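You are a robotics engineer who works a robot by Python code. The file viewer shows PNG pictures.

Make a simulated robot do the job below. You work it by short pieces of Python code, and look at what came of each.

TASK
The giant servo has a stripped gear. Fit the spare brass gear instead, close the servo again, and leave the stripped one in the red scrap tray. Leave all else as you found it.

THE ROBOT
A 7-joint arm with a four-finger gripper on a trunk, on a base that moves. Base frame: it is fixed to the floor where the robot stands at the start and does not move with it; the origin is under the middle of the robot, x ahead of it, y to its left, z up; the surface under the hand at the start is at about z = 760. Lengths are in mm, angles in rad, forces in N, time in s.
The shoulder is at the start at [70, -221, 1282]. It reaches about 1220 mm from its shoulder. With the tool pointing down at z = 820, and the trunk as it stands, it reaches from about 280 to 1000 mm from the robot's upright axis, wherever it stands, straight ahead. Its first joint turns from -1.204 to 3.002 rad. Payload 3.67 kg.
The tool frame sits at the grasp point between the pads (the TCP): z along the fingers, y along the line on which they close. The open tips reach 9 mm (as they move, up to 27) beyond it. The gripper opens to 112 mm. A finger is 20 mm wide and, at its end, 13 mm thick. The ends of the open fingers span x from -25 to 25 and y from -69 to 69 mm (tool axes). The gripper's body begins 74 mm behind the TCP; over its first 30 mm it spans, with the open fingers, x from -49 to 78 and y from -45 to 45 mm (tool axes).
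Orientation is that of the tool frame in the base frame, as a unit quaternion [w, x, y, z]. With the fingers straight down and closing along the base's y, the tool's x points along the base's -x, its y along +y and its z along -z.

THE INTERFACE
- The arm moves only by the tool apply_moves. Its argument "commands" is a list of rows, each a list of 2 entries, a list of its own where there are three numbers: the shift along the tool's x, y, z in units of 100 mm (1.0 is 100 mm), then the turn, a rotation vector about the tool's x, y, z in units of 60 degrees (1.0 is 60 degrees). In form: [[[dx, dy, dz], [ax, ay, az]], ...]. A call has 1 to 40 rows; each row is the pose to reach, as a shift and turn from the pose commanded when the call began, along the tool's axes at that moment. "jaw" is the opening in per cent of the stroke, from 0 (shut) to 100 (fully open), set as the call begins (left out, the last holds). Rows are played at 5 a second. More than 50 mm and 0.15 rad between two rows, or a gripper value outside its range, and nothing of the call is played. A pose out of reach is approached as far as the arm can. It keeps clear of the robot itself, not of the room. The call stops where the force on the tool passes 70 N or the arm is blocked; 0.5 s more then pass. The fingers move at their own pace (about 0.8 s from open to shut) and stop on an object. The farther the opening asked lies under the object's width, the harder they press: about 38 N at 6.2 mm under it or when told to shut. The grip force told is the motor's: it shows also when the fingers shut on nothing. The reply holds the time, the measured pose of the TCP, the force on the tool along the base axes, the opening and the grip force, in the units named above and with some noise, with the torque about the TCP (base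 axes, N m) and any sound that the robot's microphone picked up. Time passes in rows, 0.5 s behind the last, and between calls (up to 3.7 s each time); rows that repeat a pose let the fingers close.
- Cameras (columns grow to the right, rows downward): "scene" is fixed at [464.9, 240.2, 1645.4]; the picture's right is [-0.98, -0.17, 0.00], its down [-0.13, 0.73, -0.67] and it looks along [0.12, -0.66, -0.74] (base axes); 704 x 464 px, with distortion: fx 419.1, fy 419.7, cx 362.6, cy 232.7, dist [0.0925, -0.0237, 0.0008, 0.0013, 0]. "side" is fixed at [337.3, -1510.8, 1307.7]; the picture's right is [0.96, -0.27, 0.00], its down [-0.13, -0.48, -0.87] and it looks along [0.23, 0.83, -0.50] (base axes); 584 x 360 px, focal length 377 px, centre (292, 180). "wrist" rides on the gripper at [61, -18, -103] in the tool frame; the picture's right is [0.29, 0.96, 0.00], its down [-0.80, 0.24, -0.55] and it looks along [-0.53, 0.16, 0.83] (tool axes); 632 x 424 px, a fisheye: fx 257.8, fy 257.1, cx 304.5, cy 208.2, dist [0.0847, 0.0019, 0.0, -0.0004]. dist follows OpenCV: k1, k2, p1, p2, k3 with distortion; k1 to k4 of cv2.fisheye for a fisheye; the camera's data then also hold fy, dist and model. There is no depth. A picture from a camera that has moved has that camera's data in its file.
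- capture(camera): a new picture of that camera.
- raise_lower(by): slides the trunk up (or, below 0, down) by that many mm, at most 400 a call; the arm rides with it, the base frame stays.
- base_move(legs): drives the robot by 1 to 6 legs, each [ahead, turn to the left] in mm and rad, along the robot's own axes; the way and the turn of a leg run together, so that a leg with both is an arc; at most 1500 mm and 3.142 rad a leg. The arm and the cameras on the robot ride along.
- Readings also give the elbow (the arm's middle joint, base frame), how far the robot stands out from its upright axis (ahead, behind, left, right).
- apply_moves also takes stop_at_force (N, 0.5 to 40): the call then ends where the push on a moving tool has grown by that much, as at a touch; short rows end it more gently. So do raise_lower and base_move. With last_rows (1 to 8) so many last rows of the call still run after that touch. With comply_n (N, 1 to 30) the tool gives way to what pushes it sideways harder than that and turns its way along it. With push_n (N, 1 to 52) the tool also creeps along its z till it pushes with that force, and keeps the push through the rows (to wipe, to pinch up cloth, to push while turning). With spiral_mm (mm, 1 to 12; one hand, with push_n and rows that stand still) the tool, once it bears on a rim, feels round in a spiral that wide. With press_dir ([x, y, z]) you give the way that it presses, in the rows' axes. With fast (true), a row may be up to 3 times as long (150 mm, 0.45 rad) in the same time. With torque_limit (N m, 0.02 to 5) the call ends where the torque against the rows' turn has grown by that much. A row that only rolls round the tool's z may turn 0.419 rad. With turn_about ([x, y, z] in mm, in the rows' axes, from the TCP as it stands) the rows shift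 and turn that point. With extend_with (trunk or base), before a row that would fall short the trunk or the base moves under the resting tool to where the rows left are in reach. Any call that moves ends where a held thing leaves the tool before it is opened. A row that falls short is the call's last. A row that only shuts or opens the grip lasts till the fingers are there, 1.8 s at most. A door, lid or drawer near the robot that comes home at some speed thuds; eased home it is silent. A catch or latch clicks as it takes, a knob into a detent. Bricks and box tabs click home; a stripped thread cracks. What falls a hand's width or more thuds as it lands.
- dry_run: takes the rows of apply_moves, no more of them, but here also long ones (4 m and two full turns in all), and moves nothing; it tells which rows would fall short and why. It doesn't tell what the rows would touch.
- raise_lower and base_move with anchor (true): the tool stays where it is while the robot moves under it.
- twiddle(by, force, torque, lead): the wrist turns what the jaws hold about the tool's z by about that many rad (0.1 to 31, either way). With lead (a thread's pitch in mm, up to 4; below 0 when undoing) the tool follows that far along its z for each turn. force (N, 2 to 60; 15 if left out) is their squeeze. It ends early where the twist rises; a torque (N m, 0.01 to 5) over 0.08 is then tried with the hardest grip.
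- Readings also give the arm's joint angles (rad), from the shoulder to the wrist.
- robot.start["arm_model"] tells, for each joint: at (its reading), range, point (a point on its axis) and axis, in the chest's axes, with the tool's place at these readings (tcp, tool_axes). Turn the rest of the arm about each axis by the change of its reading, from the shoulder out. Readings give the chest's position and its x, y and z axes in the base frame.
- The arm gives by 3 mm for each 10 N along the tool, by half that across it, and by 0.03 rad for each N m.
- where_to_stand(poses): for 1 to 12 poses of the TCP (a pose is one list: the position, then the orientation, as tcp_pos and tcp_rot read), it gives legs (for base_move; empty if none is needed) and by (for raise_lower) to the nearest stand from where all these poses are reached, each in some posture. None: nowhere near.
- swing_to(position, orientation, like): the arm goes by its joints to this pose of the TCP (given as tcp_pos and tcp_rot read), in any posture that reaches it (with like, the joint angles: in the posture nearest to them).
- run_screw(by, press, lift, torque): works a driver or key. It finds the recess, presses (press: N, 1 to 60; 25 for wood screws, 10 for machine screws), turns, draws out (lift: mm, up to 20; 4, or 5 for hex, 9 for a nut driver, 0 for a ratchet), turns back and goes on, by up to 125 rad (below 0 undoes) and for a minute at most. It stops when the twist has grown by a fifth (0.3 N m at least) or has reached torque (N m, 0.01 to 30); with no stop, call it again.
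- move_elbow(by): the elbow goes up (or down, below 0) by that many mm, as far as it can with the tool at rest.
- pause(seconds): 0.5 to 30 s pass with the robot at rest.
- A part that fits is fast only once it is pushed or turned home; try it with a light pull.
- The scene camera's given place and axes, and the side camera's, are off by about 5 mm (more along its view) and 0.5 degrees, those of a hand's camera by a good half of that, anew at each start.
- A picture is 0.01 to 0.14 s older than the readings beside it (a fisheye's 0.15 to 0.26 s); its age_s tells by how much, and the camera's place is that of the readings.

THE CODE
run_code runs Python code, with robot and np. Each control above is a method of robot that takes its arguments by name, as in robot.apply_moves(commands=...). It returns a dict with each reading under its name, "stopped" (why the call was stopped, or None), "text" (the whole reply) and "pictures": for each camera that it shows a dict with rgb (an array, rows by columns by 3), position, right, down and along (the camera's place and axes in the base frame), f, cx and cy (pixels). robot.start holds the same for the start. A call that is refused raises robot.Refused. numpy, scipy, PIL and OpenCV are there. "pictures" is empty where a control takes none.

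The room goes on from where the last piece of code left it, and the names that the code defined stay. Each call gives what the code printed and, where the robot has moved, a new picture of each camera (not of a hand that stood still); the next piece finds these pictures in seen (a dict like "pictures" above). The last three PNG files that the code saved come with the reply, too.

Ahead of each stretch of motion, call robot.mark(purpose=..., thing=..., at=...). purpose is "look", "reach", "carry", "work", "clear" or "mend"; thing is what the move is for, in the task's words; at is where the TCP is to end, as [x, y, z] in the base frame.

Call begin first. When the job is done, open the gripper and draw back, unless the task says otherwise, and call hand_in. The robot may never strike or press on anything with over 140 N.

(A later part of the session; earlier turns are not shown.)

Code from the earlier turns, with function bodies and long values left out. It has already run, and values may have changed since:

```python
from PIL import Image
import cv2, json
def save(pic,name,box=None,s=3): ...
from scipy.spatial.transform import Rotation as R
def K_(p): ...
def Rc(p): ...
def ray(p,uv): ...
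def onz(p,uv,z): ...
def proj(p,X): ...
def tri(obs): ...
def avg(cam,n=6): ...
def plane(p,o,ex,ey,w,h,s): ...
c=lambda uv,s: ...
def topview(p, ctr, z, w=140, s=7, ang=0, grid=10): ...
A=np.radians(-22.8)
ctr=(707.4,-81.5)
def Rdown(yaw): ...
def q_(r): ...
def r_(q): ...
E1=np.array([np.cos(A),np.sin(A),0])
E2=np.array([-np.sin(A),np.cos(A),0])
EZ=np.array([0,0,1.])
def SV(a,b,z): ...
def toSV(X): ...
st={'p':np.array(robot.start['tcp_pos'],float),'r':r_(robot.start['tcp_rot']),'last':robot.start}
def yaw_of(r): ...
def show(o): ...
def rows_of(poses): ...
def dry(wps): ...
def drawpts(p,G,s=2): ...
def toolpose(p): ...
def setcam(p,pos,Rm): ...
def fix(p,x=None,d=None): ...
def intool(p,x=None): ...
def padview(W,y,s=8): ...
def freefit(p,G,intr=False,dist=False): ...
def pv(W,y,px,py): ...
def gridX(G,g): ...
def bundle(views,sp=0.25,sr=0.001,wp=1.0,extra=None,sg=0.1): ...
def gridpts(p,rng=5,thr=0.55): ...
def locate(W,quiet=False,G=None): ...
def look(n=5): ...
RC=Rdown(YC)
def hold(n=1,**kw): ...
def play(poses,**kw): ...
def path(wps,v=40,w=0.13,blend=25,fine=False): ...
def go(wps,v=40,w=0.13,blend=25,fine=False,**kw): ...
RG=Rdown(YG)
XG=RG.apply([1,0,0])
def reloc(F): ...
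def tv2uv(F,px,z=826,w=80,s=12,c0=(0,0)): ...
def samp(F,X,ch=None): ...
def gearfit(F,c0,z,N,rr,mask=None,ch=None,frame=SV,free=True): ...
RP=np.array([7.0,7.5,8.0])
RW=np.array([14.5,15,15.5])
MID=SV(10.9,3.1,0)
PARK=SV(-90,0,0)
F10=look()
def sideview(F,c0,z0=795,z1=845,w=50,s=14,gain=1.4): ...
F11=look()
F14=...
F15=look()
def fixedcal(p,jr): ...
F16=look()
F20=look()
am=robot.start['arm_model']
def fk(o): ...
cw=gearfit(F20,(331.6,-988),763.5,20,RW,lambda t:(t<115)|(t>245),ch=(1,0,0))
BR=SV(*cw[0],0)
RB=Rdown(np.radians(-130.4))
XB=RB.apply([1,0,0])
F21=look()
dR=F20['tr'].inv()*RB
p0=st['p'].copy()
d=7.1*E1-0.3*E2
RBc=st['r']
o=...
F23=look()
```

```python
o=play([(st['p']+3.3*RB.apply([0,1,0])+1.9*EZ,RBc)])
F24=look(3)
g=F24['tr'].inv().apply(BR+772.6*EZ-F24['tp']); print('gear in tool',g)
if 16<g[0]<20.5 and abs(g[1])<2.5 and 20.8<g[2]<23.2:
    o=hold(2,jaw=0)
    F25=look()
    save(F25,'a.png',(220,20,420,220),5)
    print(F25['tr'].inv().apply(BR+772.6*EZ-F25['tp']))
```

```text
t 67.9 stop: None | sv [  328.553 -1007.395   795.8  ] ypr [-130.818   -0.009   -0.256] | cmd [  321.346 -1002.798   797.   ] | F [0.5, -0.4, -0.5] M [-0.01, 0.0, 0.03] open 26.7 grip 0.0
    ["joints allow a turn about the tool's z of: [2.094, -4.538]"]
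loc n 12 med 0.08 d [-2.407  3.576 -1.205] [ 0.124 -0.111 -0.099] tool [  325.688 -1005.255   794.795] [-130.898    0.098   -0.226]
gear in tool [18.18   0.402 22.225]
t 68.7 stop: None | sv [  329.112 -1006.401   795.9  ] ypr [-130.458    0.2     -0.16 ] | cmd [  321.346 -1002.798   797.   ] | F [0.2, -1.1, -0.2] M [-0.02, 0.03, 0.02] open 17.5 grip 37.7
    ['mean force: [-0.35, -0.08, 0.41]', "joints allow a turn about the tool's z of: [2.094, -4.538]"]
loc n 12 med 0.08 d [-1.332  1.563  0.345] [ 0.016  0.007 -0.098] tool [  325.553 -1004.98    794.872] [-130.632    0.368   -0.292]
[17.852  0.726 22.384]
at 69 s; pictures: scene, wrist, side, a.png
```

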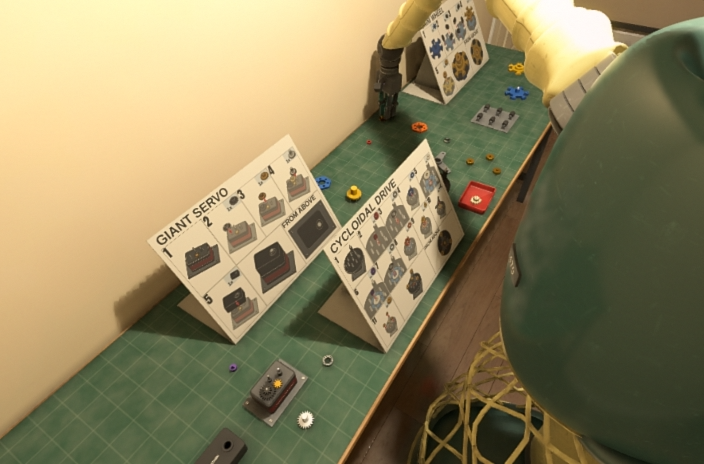

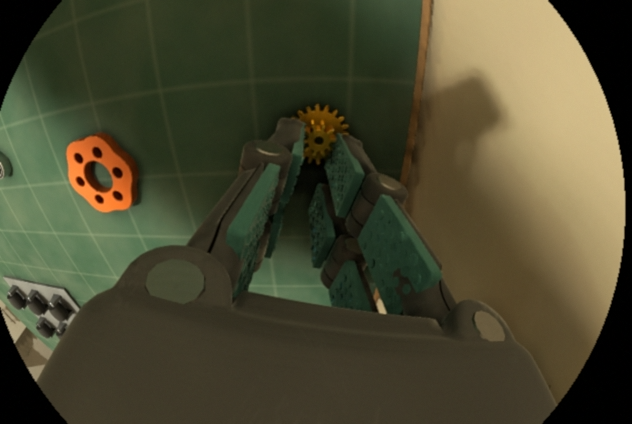

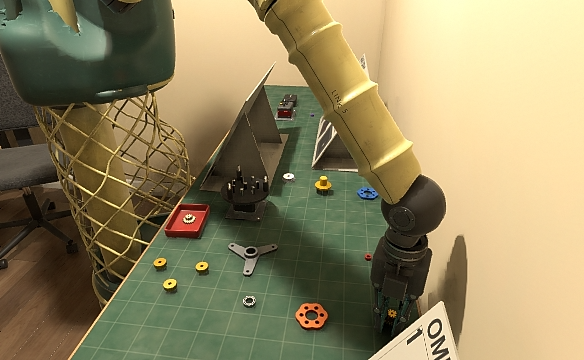

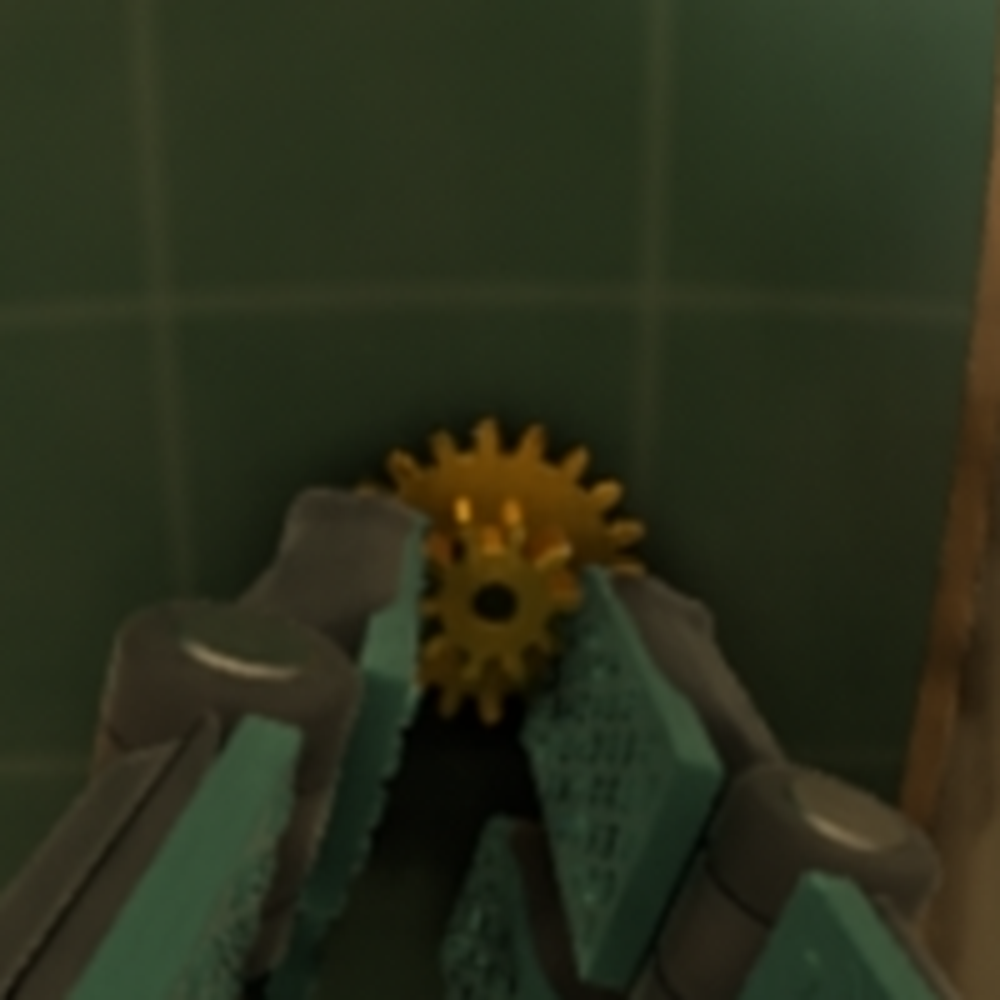

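```python
robot.mark(purpose='carry',thing='spare brass gear',at=list(MID-18*XG+849*EZ))
w1=[(SV(316,-999,850),RB),(SV(200,-800,1115),RB),(SV(170,-660,1130),RB)]
w2=[(SV(140,-380,1125),RB),(SV(50,-70,1110),RG),(SV(4,-13,960),RG),(SV(4,-13,905),RG)]
dry(w1+w2+[(SV(4,-13,848),RG),(SV(-90,0,850),RG),(SV(-90,0,795),RG),(SV(4,150,850),RC),(SV(4,150,795),RC)])
o=go(w1,v=36,blend=60); print(o['joint angles'],o['elbow'],o['chest position'],o['chest axes'][1])
F26=look(3)
```

```text
would fall short: row 6, 7, 8, 9, 10, 11, 12 (row 6: the arm would meet the robot's body; short by 48.0 mm and 0.0 rad; another posture of the arm reaches the last pose; with extend_with the robot looks for a place from which the rows are in reach)
t 73.4 stop: None | sv [ 169.504 -659.224 1130.3  ] ypr [-130.354    0.056    0.152] | cmd [ 170. -660. 1130.] | F [0.2, -0.3, 0.0] M [-0.03, 0.03, 0.01] open 17.5 grip 38.0
    ["joints allow a turn about the tool's z of: [2.443, -4.712]"]
[2.789, 0.339, -0.805, 2.047, 0.058, -0.611, 1.424] [404.6, -524.4, 1723.9] [122.9, -121.9, 1282.0] [-0.0534, 0.9986, 0.0006]
loc n 27 med 0.10 d [-0.393 -0.7   -1.646] [-0.051 -0.021 -0.078] tool [ 169.083 -658.78  1129.296] [-130.432    0.042    0.092]
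at 73 s; pictures: scene, wrist, side
```

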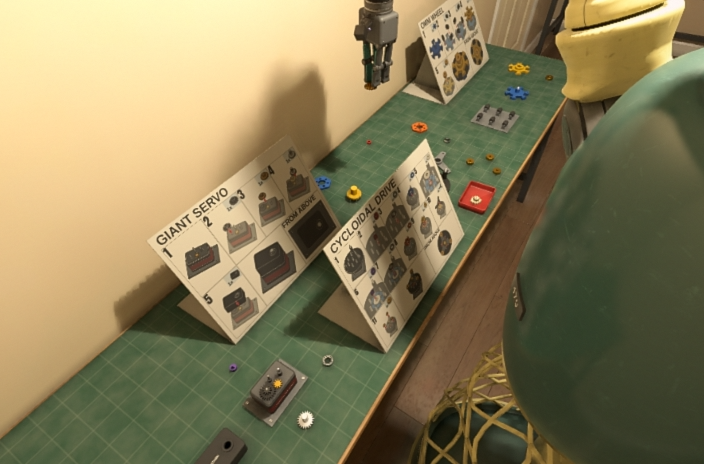

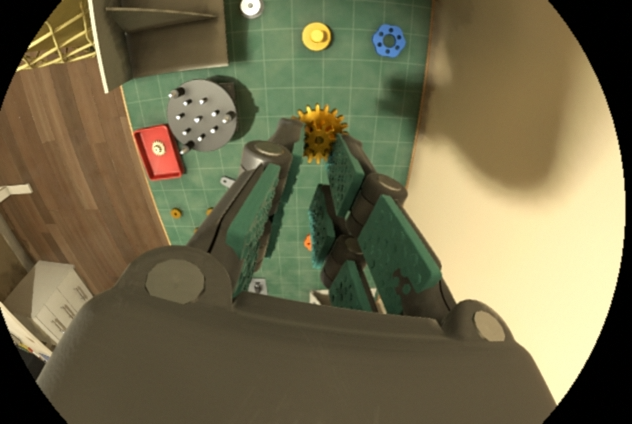

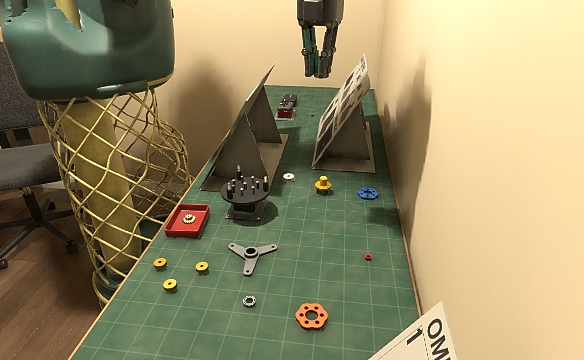

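```python
bc=np.array([123.8,-120.1,0]); h0=0.052
def virt(wps,dh,back=0):
    # poses as seen after an arc [back, dh]
    ch=back*(np.sinc(dh/2/np.pi)); nb=bc+ch*np.array([np.cos(h0+dh/2),np.sin(h0+dh/2),0])
    r=R.from_euler('z',-dh)
    return [(bc+r.apply(np.array(p)-nb),r*q) for p,q in wps]
todo=[(SV(50,-70,1110),RG),(SV(4,-13,960),RG),(SV(4,-13,848),RG),(SV(4,-13,880),RG),(SV(-90,0,870),RG),(SV(-90,0,795),RG),(SV(-90,0,880),RG),(SV(-4,-32,880),RG),(SV(-4,-32,855),RG),(SV(4,150,870),RC),(SV(4,150,795),RC),(SV(4,150,890),RC),(SV(4,3,890),RC),(SV(4,3,830),RC)]
for dh,back in((0,0),(.2,0),(.35,0),(.5,0),(.65,0),(.35,-80),(.5,-80)):
    print(dh,back,end=' '); dry(virt(todo,dh,back))
```

```text
0 0 would fall short: row 5, 6, 7, 8 (row 5: the arm would meet the robot's body; short by 94.0 mm and 0.0 rad; another posture of the arm reaches the last pose; with extend_with the robot looks for a place from which the rows are in reach)
0.2 0 every row is in reach
0.35 0 every row is in reach
0.5 0 every row is in reach
0.65 0 every row is in reach
0.35 -80 every row is in reach
0.5 -80 every row is in reach
at 73 s; pictures: scene, wrist, side
```

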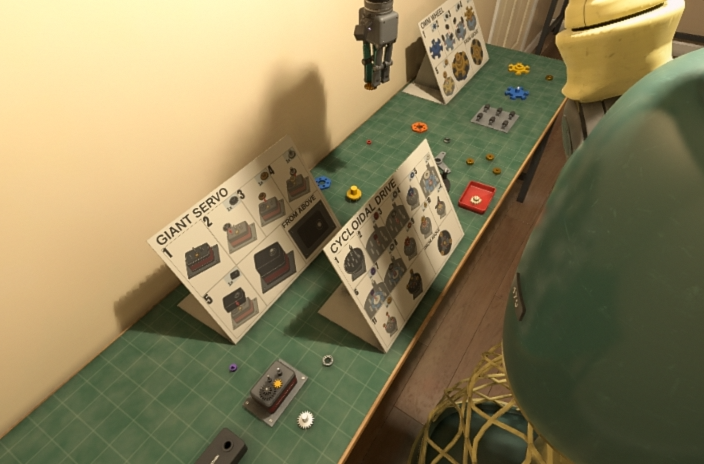

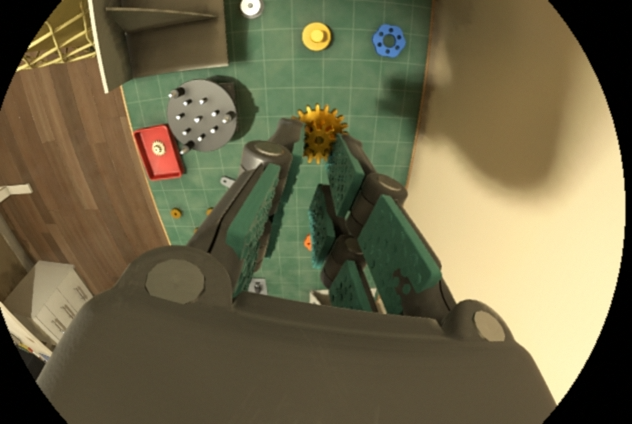

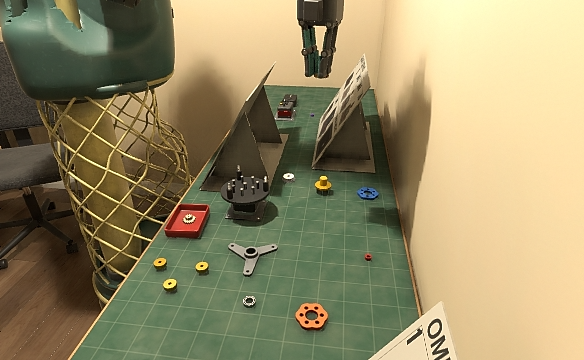

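```python
o=robot.base_move(legs=[[-70,0.42]]); print(o['text'])
F27=look(3)
st['p']=F27['tp'].copy(); st['p'][2]=1130; st['r']=Rdown(yaw_of(F27['tr'])[0])
w2=[(SV(75,-120,1115),Rdown(np.radians(-128))),(SV(10,-8,1000),RG),(SV(4,-10,905),RG)]
dry(w2+todo[2:])
```

```text
time_s: 75.2
tcp_pos: [758.9, -517.5, 1130.9]
tcp_rot: [-0.001, 0.8, 0.6, 0.001]
contact_force: [0.0, 0.2, -1.1]
moment: [0.0, 0.0, 0.02]
opening: 17.5
grasp_force: 37.5
joint angles: [2.787, 0.339, -0.803, 2.047, 0.059, -0.611, 1.424]
elbow: [482.3, -394.8, 1724.0]
trunk travel left (down, up): [-729.0, 111.0]
robot x, y, heading: [54.5, -139.2, 0.475]
stands out: [521.0, 280.0, 300.0, 730.0]
chest position: [56.4, -139.7, 1281.9]
chest axes: [[0.8892, 0.4576, -0.0002], [-0.4576, 0.8892, 0.0011], [0.0007, -0.0009, 1.0]]
loc n 6 med 0.13 d [0.643 1.303 0.577] [ 0.248 -0.081 -0.042] tool [ 215.681 -381.694 1131.495] [-106.308    0.248    0.019]
every row is in reach
at 75 s; pictures: scene, wrist, side
```

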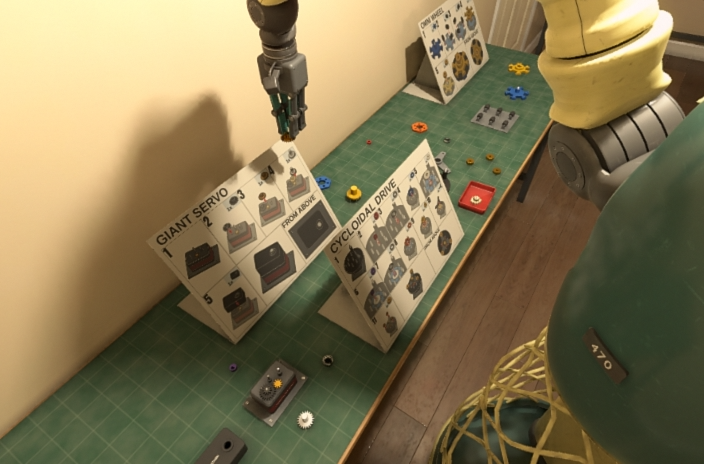

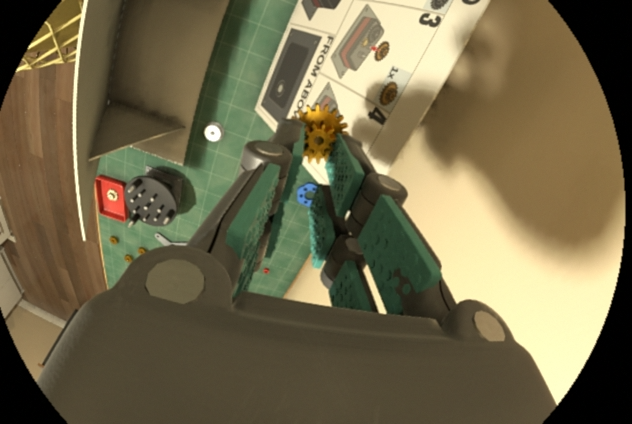

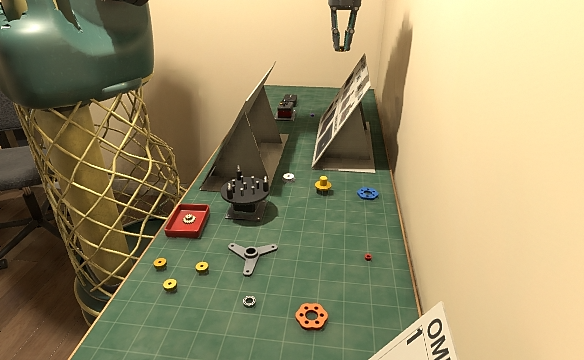

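```python
w2=[(SV(75,-115,1115),Rdown(np.radians(-128))),(SV(10,-50,1000),RG),(SV(-3,-36,895),RG)]
o=go(w2,v=40,blend=60,fine=True); print(o['joint angles'],o['elbow'],o['chest position'],o['chest axes'][1])
F28=look()
save(F28,'a.png',(220,20,420,220),5)
Image.fromarray(topview(F28,ctr,818.5,80,12,A)).save('b.png')
def toolview(F,z,c0=(18,0),w=44,s=16,gain=1.5):
    im=plane(intool(F['raw']),(c0[0]+w/2,c0[1]-w/2,z),(0,1,0),(-1,0,0),w,w,s)
    im=np.clip(im*float(gain),0,255).astype(np.uint8)
    for i in range(-20,21,5):
        for j in range(-20,21,5): cv2.circle(im,(int((w/2+i)*s),int((w/2+j)*s)),3 if i==j==0 else 1,(0,255,255),-1)
    return im
Image.fromarray(np.hstack([toolview(F15,21.5),toolview(F28,22.3)])).save('c.png')
TF=lambda a,b,z:np.array([b,a,z],float)   # a = tool y, b = tool x : same handedness as the view from above
mw=lambda t:((t>35)&(t<125))|((t>265)&(t<300)); mp=lambda t:(t<140)|(t>240)
print('old at seat',F14['tr'].inv().apply(MID+826.7*EZ-F14['tp']),F14['tr'].inv().apply(MID+817.5*EZ-F14['tp']))
for nm,F,z in(('old',F14,21.5),('old',F15,21.5),('old',F16,21.5),('new',F25,22.3),('new',F26,22.3),('new',F27,22.3),('new',F28,22.3)):
    T=intool(F['raw']); print(nm,gearfit(T,(0,18),z,10,RP,mp,frame=TF,ch=(1,0,0)),gearfit(T,(0,18),z+9.2,20,RW,mw,frame=TF,ch=(1,0,-1)))
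```

```text
t 79.7 stop: None | sv [ -1.128 -37.573 893.1  ] ypr [-136.312    0.       0.   ] | cmd [ -3. -36. 895.] | F [-0.2, -0.1, -0.1] M [0.0, 0.04, -0.03] open 17.5 grip 37.6
    ["joints allow a turn about the tool's z of: [1.396, -6.283]"]
[2.269, -0.009, -0.113, 2.166, 0.719, -0.14, 2.073] [592.4, -109.6, 1586.9] [55.4, -139.4, 1282.4] [-0.4565, 0.8897, 0.0006]
loc n 18 med 0.08 d [0.274 1.845 0.739] [-0.005 -0.07  -0.03 ] tool [ -1.824 -36.333 894.966] [-136.454    0.079   -0.068]
old at seat [17.618 -0.088 21.591] [17.581 -0.059 30.791]
old (array([ 0.92 , 17.767]), np.float64(26.93), np.float64(0.33)) (array([-0.063, 17.465]), np.float64(0.85), np.float64(0.57))
old (array([ 0.909, 17.496]), np.float64(27.36), np.float64(0.38)) (array([-0.187, 17.83 ]), np.float64(1.1), np.float64(0.56))
old (array([-0.045, 17.391]), np.float64(18.75), np.float64(0.6)) (array([ 1.226, 16.225]), np.float64(12.91), np.float64(0.42))
new (array([-0.724, 19.333]), np.float64(18.43), np.float64(0.43)) (array([-0.187, 18.63 ]), np.float64(0.59), np.float64(0.63))
new (array([-0.042, 16.898]), np.float64(2.45), np.float64(0.42)) (array([-0.199, 18.722]), np.float64(0.57), np.float64(0.67))
new (array([ 0.811, 19.272]), np.float64(24.96), np.float64(0.39)) (array([-0.22 , 18.781]), np.float64(0.64), np.float64(0.63))
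new (array([ 0.819, 19.435]), np.float64(26.51), np.float64(0.47)) (array([-0.226, 18.391]), np.float64(0.5), np.float64(0.61))
at 80 s; pictures: scene, wrist, side, a.png, b.png, c.png
```

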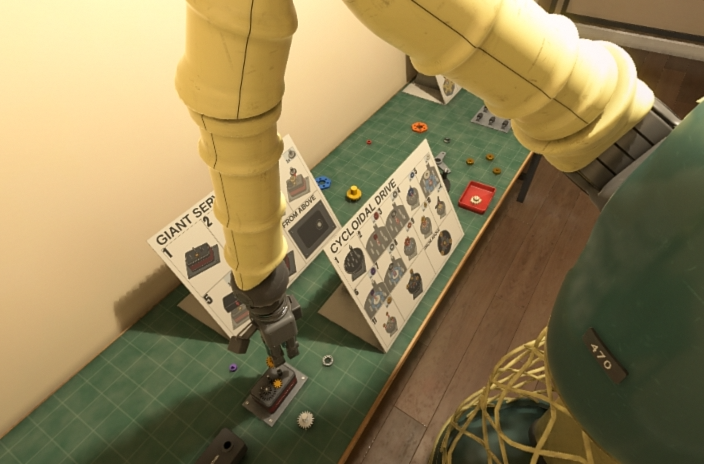

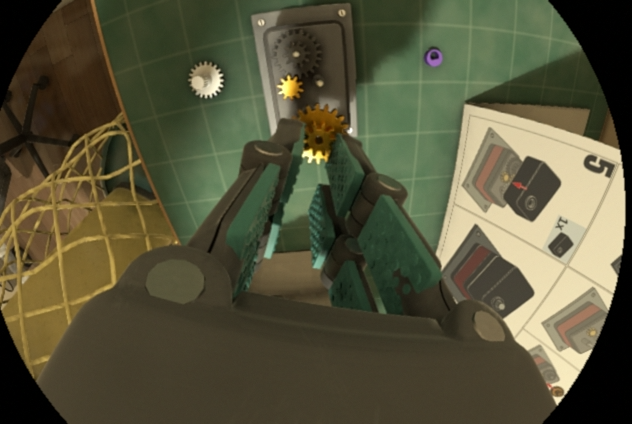

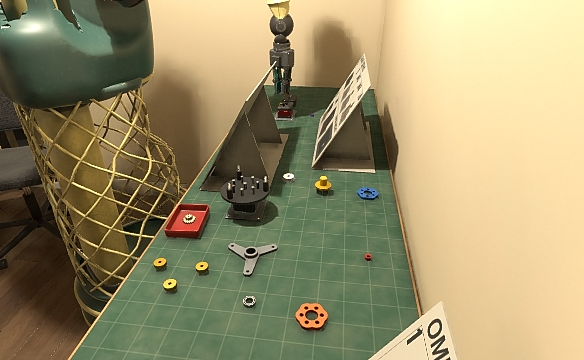

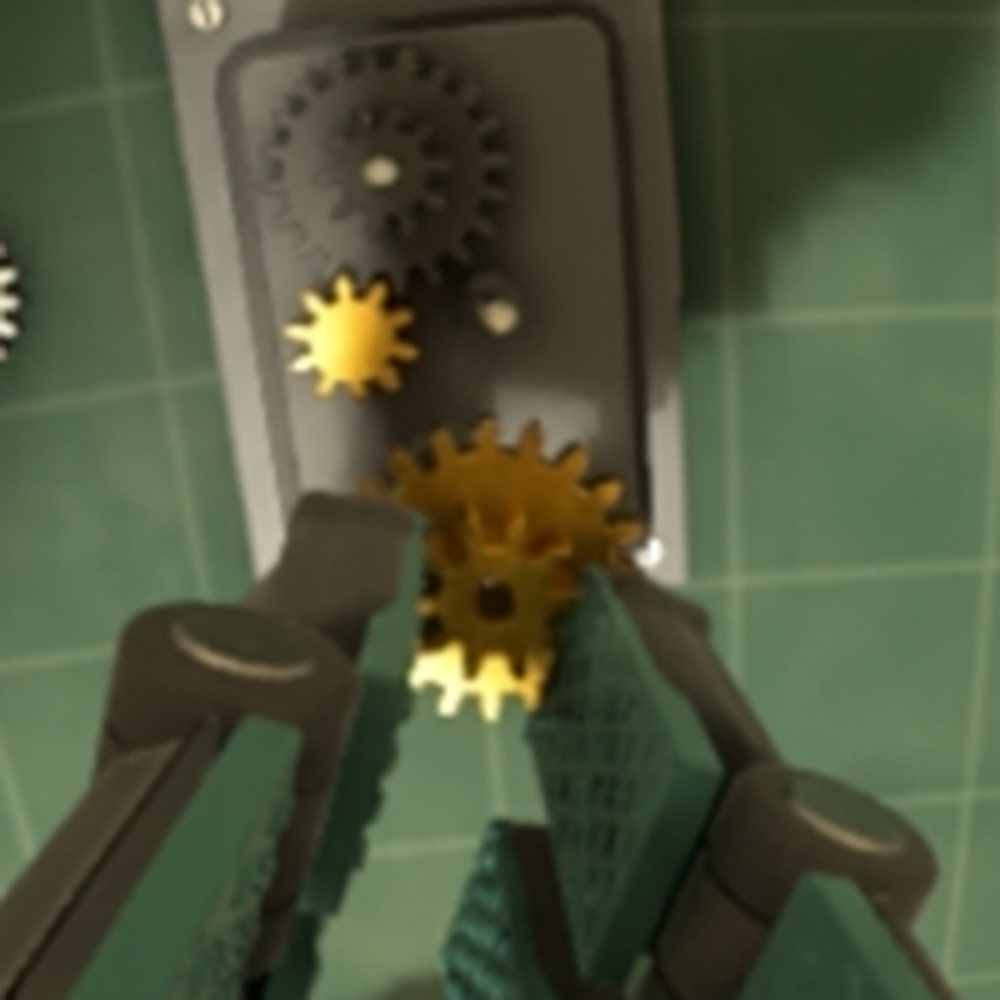

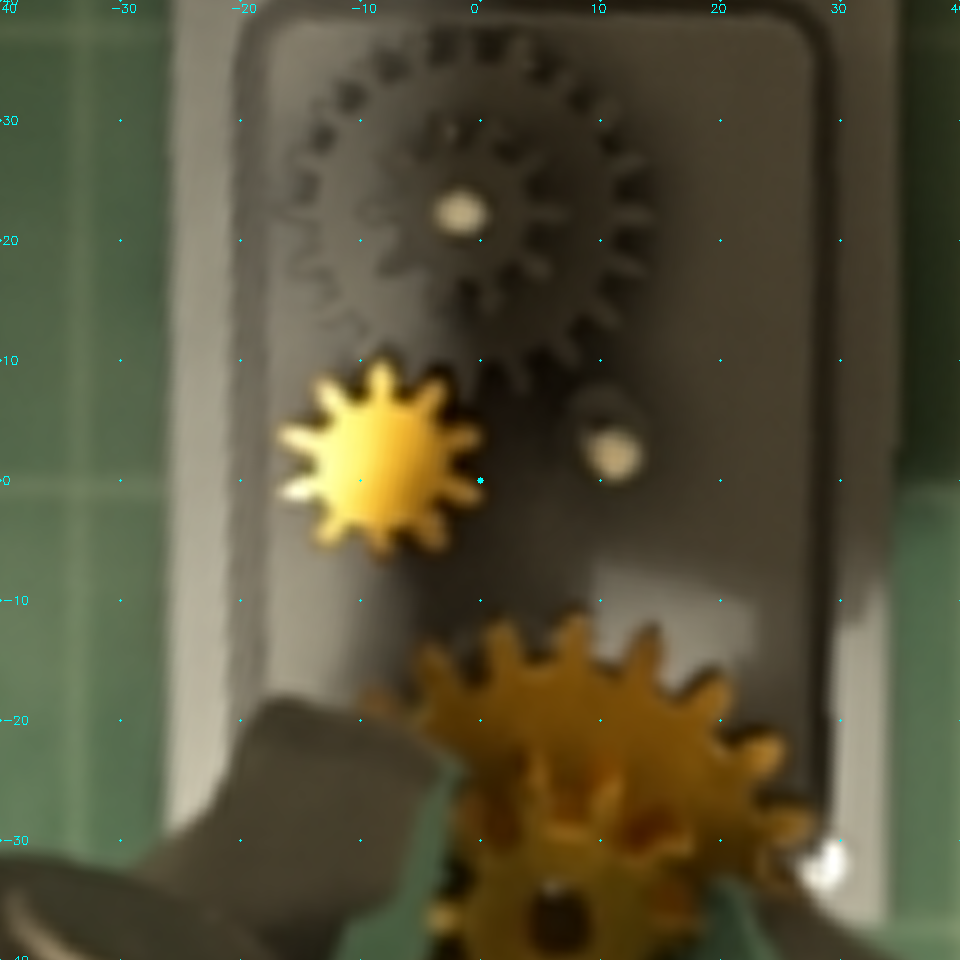

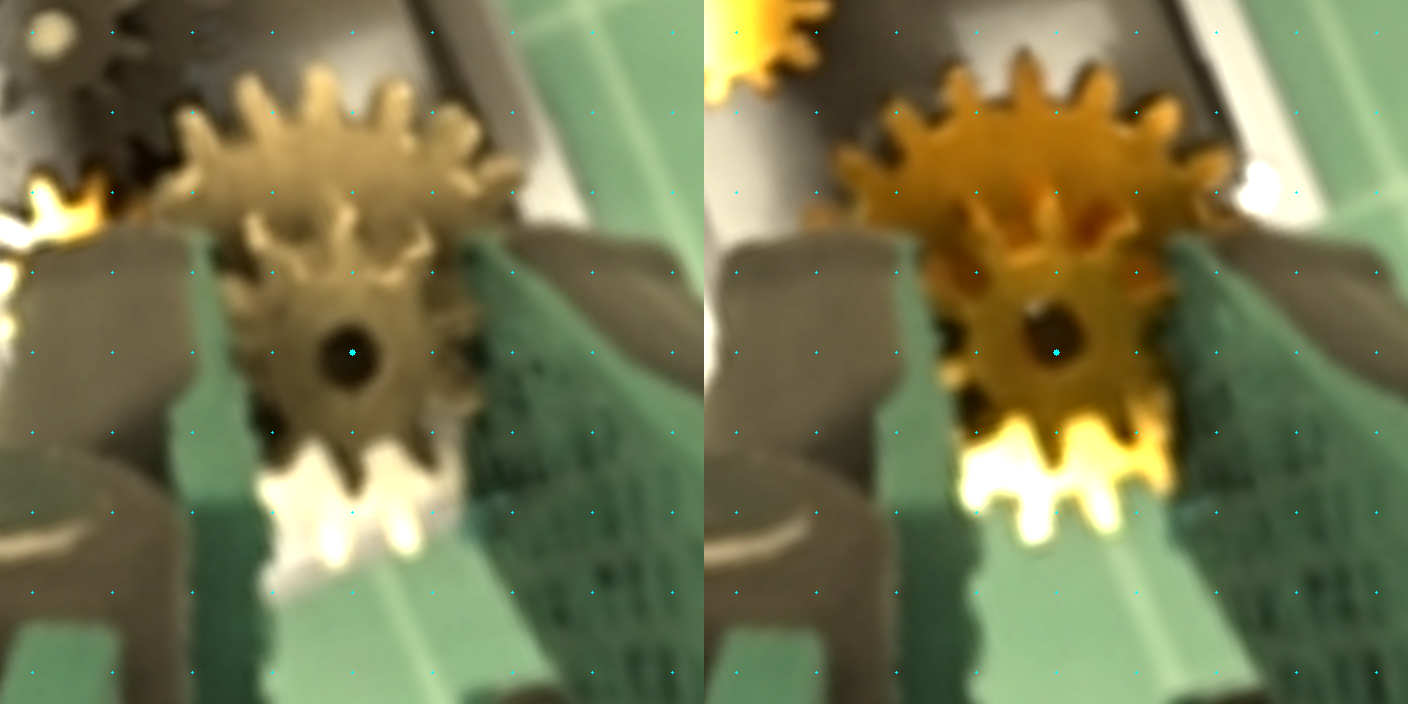

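```python
st['p']=F28['tp'].copy(); st['p'][2]=894.8; st['r']=Rdown(yaw_of(F28['tr'])[0])
MID=SV(10.8,3.12,0); RM=Rdown(np.radians(-136.3)); GI=np.array([18.7,-0.13,0])
mt=MID-RM.apply(GI)
o=go([(mt+880*EZ,RM),(mt+869.5*EZ,RM)],v=14,blend=6,fine=True)
F29=look()
def err(F,tgt,gi,z): 
    e=F['tp']+F['tr'].apply([gi[0],gi[1],z])-tgt; return np.array([e@E1,e@E2,e[2]])
print('bore bottom vs pin',err(F29,MID,GI,36.5))
```

```text
t 81.2 stop: None | sv [  4.449 -15.486 869.7  ] ypr [-136.312    0.       0.   ] | cmd [  3.463 -14.081 869.5  ] | F [0.0, -0.7, -0.6] M [0.05, 0.01, 0.02] open 17.5 grip 37.7
    ["joints allow a turn about the tool's z of: [1.396, -6.283]"]
loc n 18 med 0.07 d [ 1.452 -0.003  0.152] [ 0.066 -0.065 -0.081] tool [  4.002 -14.738 869.639] [-136.462    0.104   -0.005]
bore bottom vs pin [  0.612  -0.616 833.173]
at 81 s; pictures: scene, wrist, side
```

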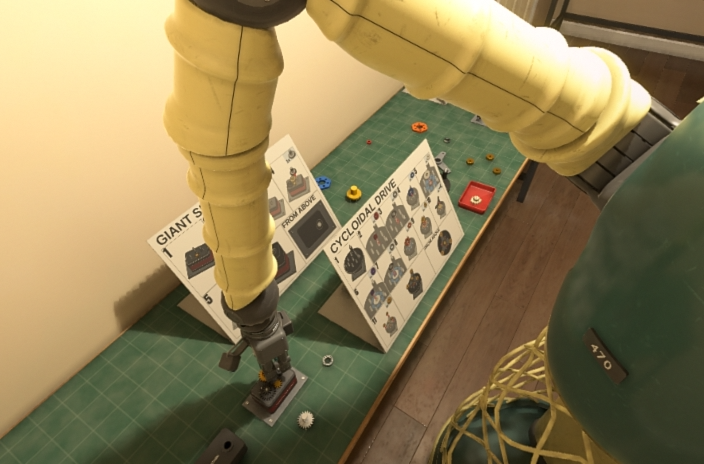

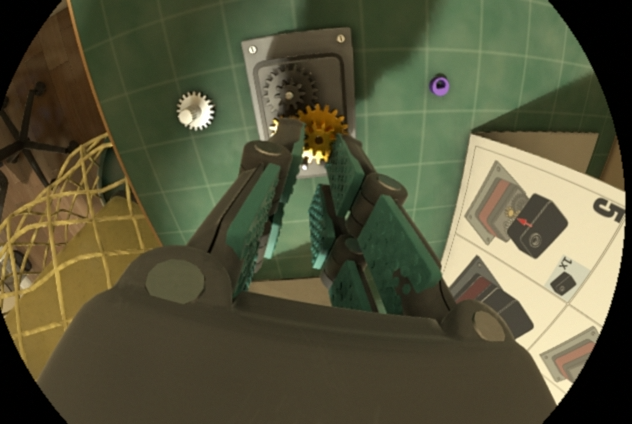

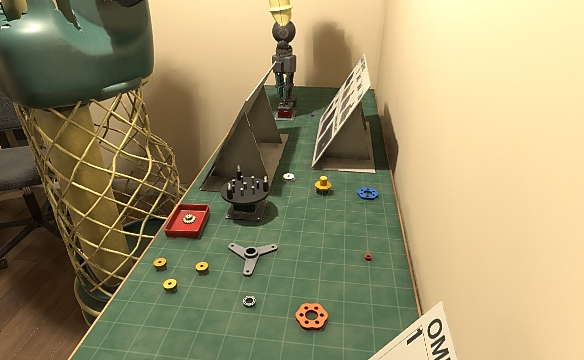

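```python
robot.mark(purpose='work',thing='spare brass gear',at=list(mt+849*EZ))
mt2=mt-0.6*E1+0.6*E2
o=play([(mt2+z*EZ,RM) for z in (868.3,867,865.7,864.3,862.7,861,859)],stop_at_force=4)
F30=look()
print('bore bottom vs pin',err(F30,MID,GI,36.5))
save(F30,'a.png',(220,20,420,220),5)
```

```text
t 82.8 stop: stopped in row 6: the force on the tool changed by as much as was asked; the commanded pose now lies on the row's line, as far along as the tool got | sv [  2.732 -15.015 864.3  ] ypr [-136.206    0.       0.   ] | cmd [  2.863 -13.481 864.3  ] | F [-1.6, 0.3, -0.7] M [0.06, 0.06, 0.02] open 17.5 grip 37.7
    ["joints allow a turn about the tool's z of: [1.396, -6.283]", "stopped in row 6: the force on the tool changed by as much as was asked; the commanded pose now lies on the row's line, as far along as the tool got"]
loc n 17 med 0.08 d [ 1.904  1.15  -1.974] [ 0.067  0.092 -0.093] tool [  3.54  -14.148 864.16 ] [-136.387    0.023   -0.173]
bore bottom vs pin [  0.008  -0.02  827.668]
at 83 s; pictures: scene, wrist, side, a.png
```

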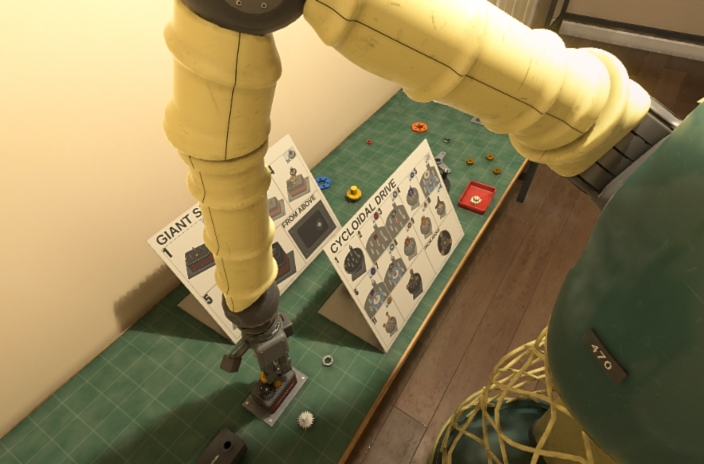

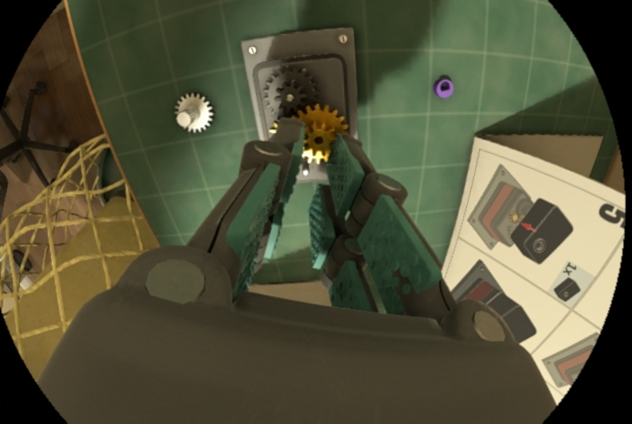

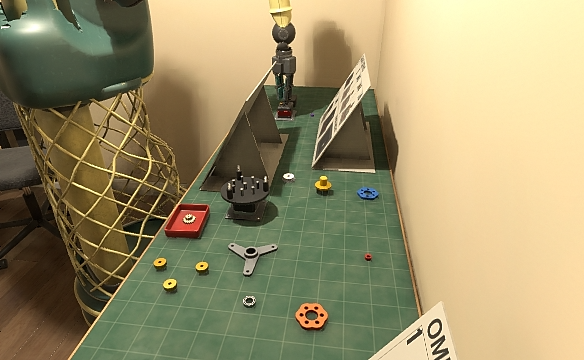

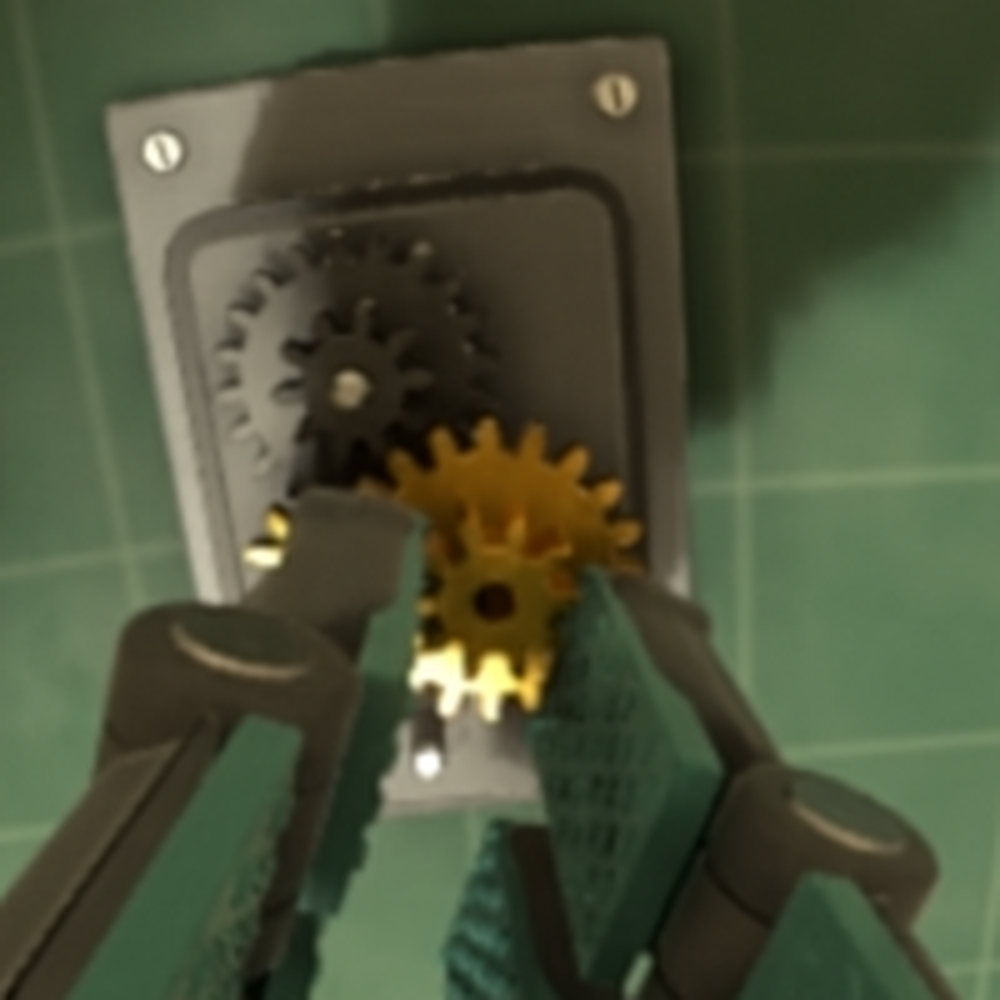

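```python
mt3=mt2+np.array([-0.25,0.12,0])
o=play([(mt3+z*EZ,RM) for z in (863.8,862.8,861.5,860,858.3,856.6,855,853.5,852,850.7,849.5,848.5,847.7)],stop_at_force=7)
F31=look()
print('bore bottom vs pin',err(F31,MID,GI,36.5))
save(F31,'a.png',(220,20,420,220),5)
```

```text
t 85.6 stop: None | sv [  2.868 -14.306 850.6  ] ypr [-136.206    0.043   -0.106] | cmd [  2.586 -13.467 847.7  ] | F [-1.8, 0.3, 3.5] M [0.06, 0.02, 0.01] open 17.5 grip 38.0
    ["joints allow a turn about the tool's z of: [1.396, -6.283]"]
loc n 17 med 0.08 d [2.312 0.805 0.078] [-0.073 -0.014  0.052] tool [  3.425 -14.265 849.923] [-136.378    0.151   -0.095]
bore bottom vs pin [ -0.032  -0.082 813.473]
at 86 s; pictures: scene, wrist, side, a.png
```

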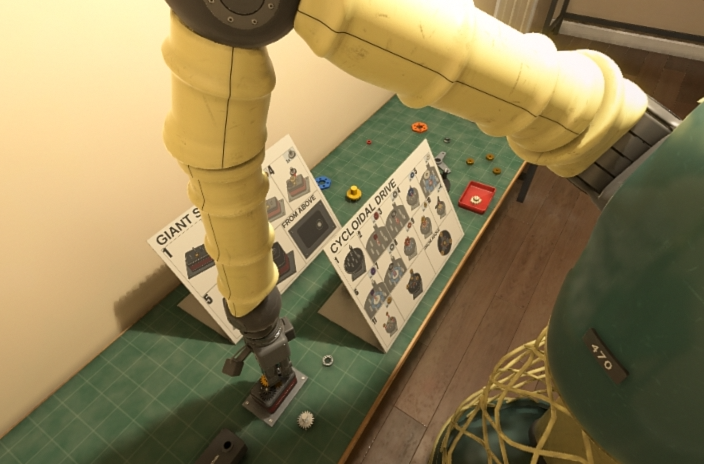

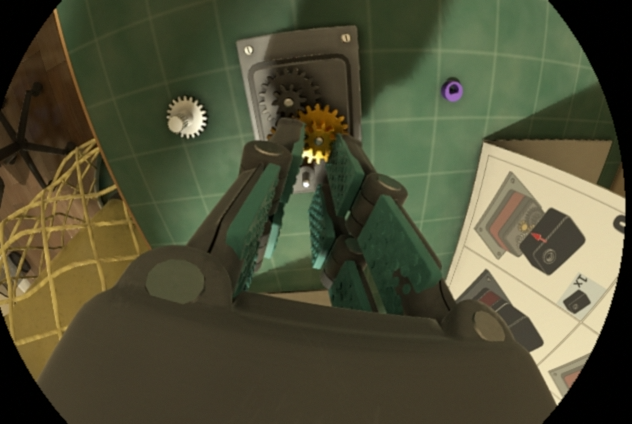

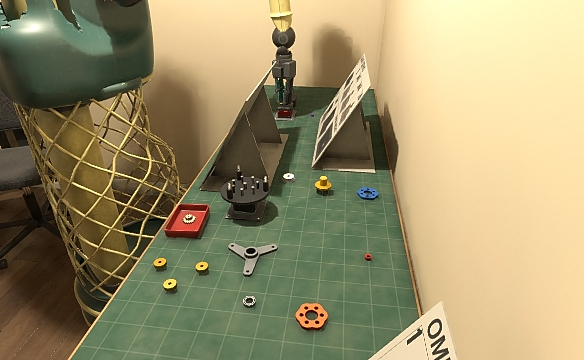

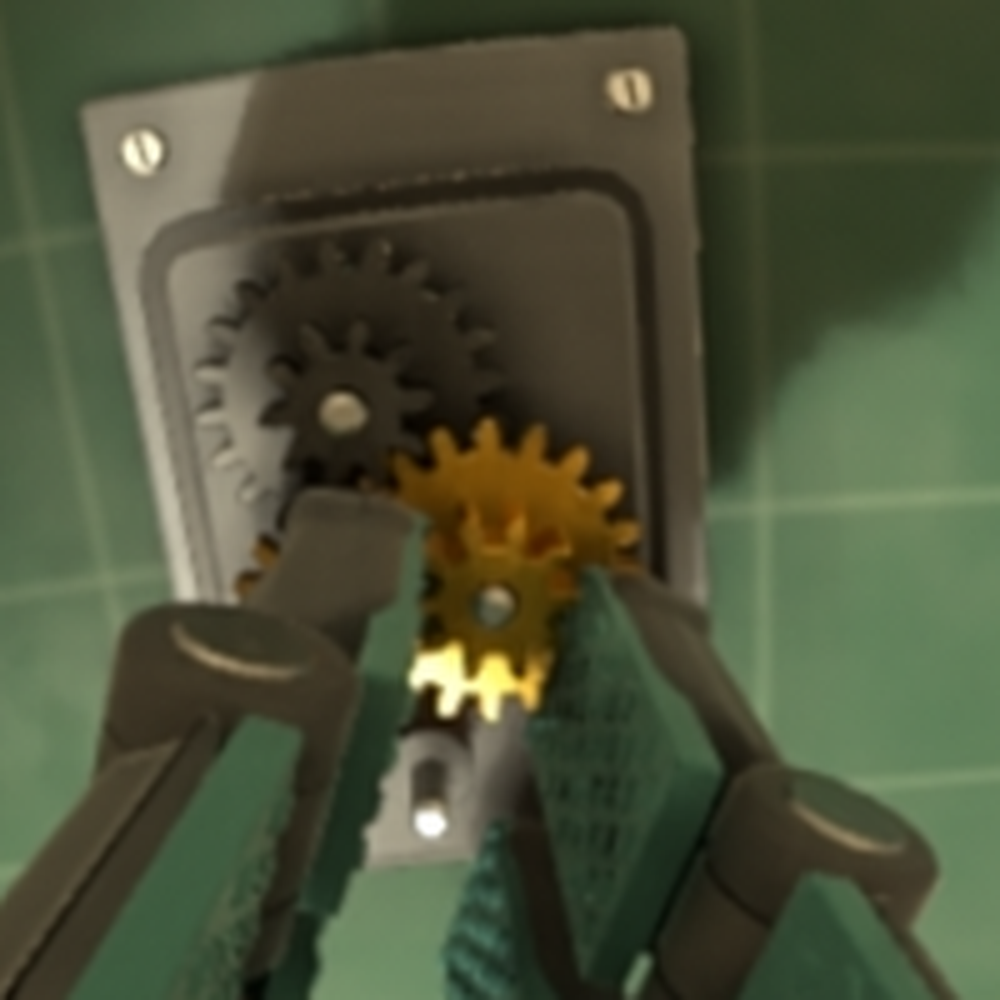

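```python
o=play([(mt3+z*EZ,RM) for z in (846.8,846.2,846.2)])
F32=look()
print('bore bottom vs pin',err(F32,MID,GI,36.5))
Image.fromarray(np.hstack([topview(F14,MID,817.5,50,14,A),topview(F32,MID,817.5,50,14,A)])).save('a.png')
```

```text
t 86.3 stop: None | sv [  2.776 -14.345 850.6  ] ypr [-136.312    0.298   -0.127] | cmd [  2.586 -13.467 846.2  ] | F [-2.8, 0.2, 8.7] M [0.12, -0.11, 0.0] open 17.5 grip 37.8
    ["joints allow a turn about the tool's z of: [1.396, -6.283]"]
loc n 17 med 0.06 d [ 1.078  0.528 -0.918] [0.049 0.011 0.023] tool [  3.406 -14.288 849.853] [-136.389    0.323   -0.079]
bore bottom vs pin [  0.006  -0.009 813.459]
at 86 s; pictures: scene, wrist, side, a.png
```

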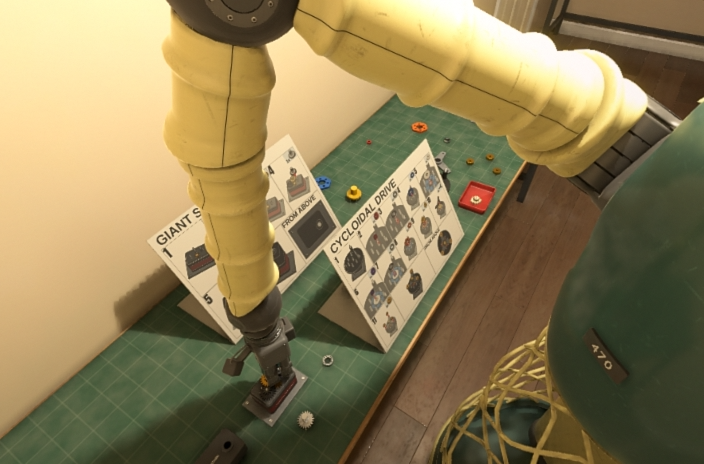

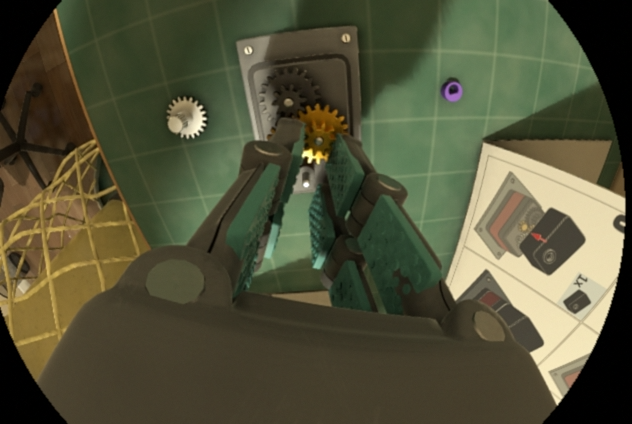

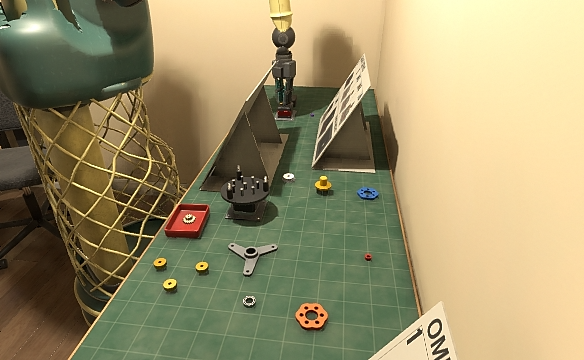

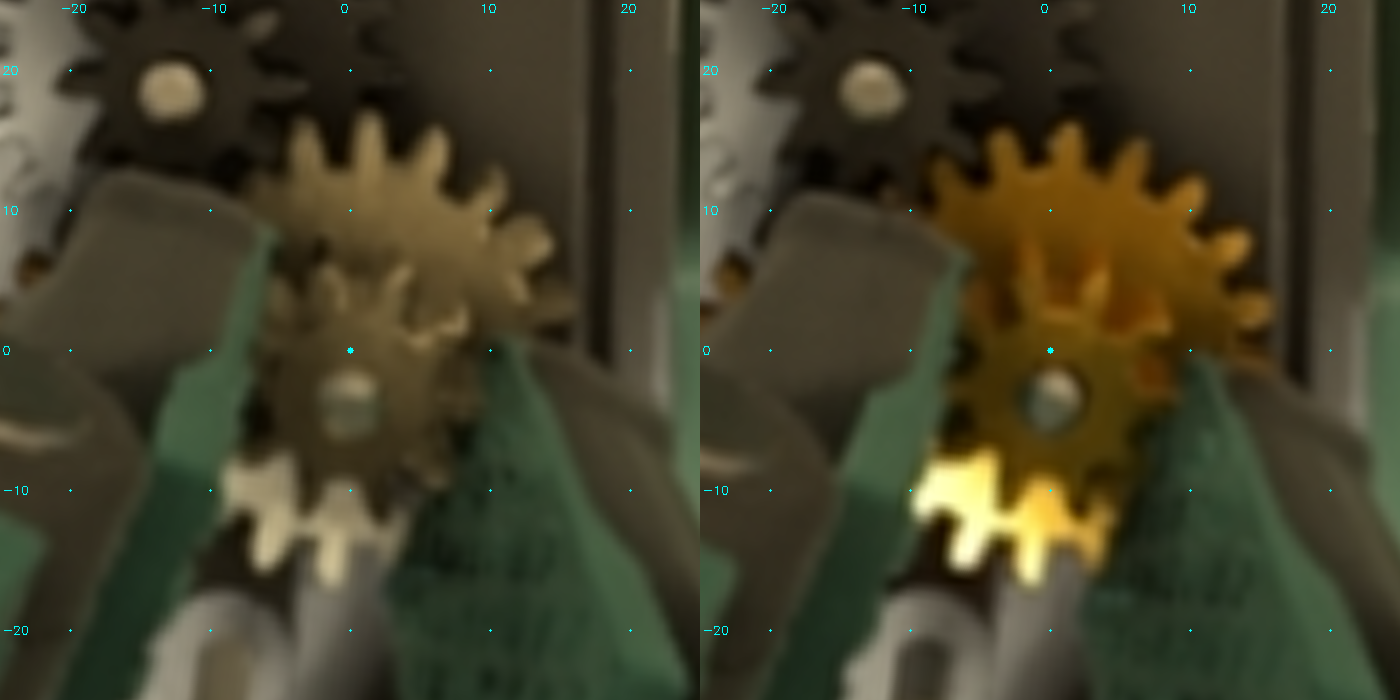

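```python
st['p']=st['p']+1.1*E1-0.85*E2+1.2*EZ
p0=st['p'].copy(); p0[2]=850
robot.mark(purpose='clear',thing='spare brass gear',at=list(p0+22*EZ))
play([(p0+h*EZ,RM) for h in (0,0,3,12,20)],jaw=25)
F33=look()
Image.fromarray(topview(F33,ctr,826.7,80,12,A)).save('a.png')
pk=F10['tp'].copy(); pk[2]=0
robot.mark(purpose='reach',thing='output gear',at=list(F10['tp']))
o=go([(pk+12*E1+878*EZ,RG),(pk+850*EZ,RG),(pk+814*EZ,RG)],v=30,blend=20,fine=True); print(o['joint angles'],o['elbow'])
F34=look()
Image.fromarray(np.hstack([sideview(F10,MID,w=44,gain=1.),sideview(F34,MID,w=44,gain=1.3)])).save('b.png')
Image.fromarray(np.hstack([topview(F11,PARK+15*XG,765,60,12,A),topview(F34,PARK+15*XG,765,60,12,A)])).save('c.png')
pc=toSV(PARK+15*XG)[:2]+[.5,1]
for F in (F11,F34): print(gearfit(F,pc,765,20,RW,lambda t:(t<125)|(t>215)))
```

```text
t 87.7 stop: None | sv [  2.843 -16.053 869.   ] ypr [-136.312    0.404   -0.085] | cmd [  3.686 -14.317 870.   ] | F [-0.7, 0.2, 0.9] M [0.0, 0.01, -0.04] open 27.8 grip 0.1
    ["joints allow a turn about the tool's z of: [1.396, -6.283]"]
loc n 16 med 0.09 d [ 2.444  0.421 -3.181] [-0.013 -0.081 -0.037] tool [  3.729 -14.344 866.833] [-136.371    0.466   -0.066]
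t 89.7 stop: None | sv [-90.471   0.262 814.3  ] ypr [-136.823    0.255   -0.022] | cmd [-89.473   0.87  814.   ] | F [0.1, -0.5, -0.2] M [0.01, 0.02, 0.01] open 27.8 grip 0.1
    ["joints allow a turn about the tool's z of: [1.745, -4.538]"]
[2.108, -0.026, 0.079, 2.155, 0.824, 0.075, 2.103] [623.1, -75.1, 1517.2]
loc n 9 med 0.06 d [0.992 1.652 0.54 ] [-0.003 -0.093 -0.062] tool [-89.591   1.4   813.998] [-136.886    0.199    0.068]
(array([-83.408,  14.75 ]), np.float64(5.16), np.float64(0.65))
(array([-83.372,  14.827]), np.float64(4.97), np.float64(0.65))
at 90 s; pictures: scene, wrist, side, a.png, b.png, c.png
```

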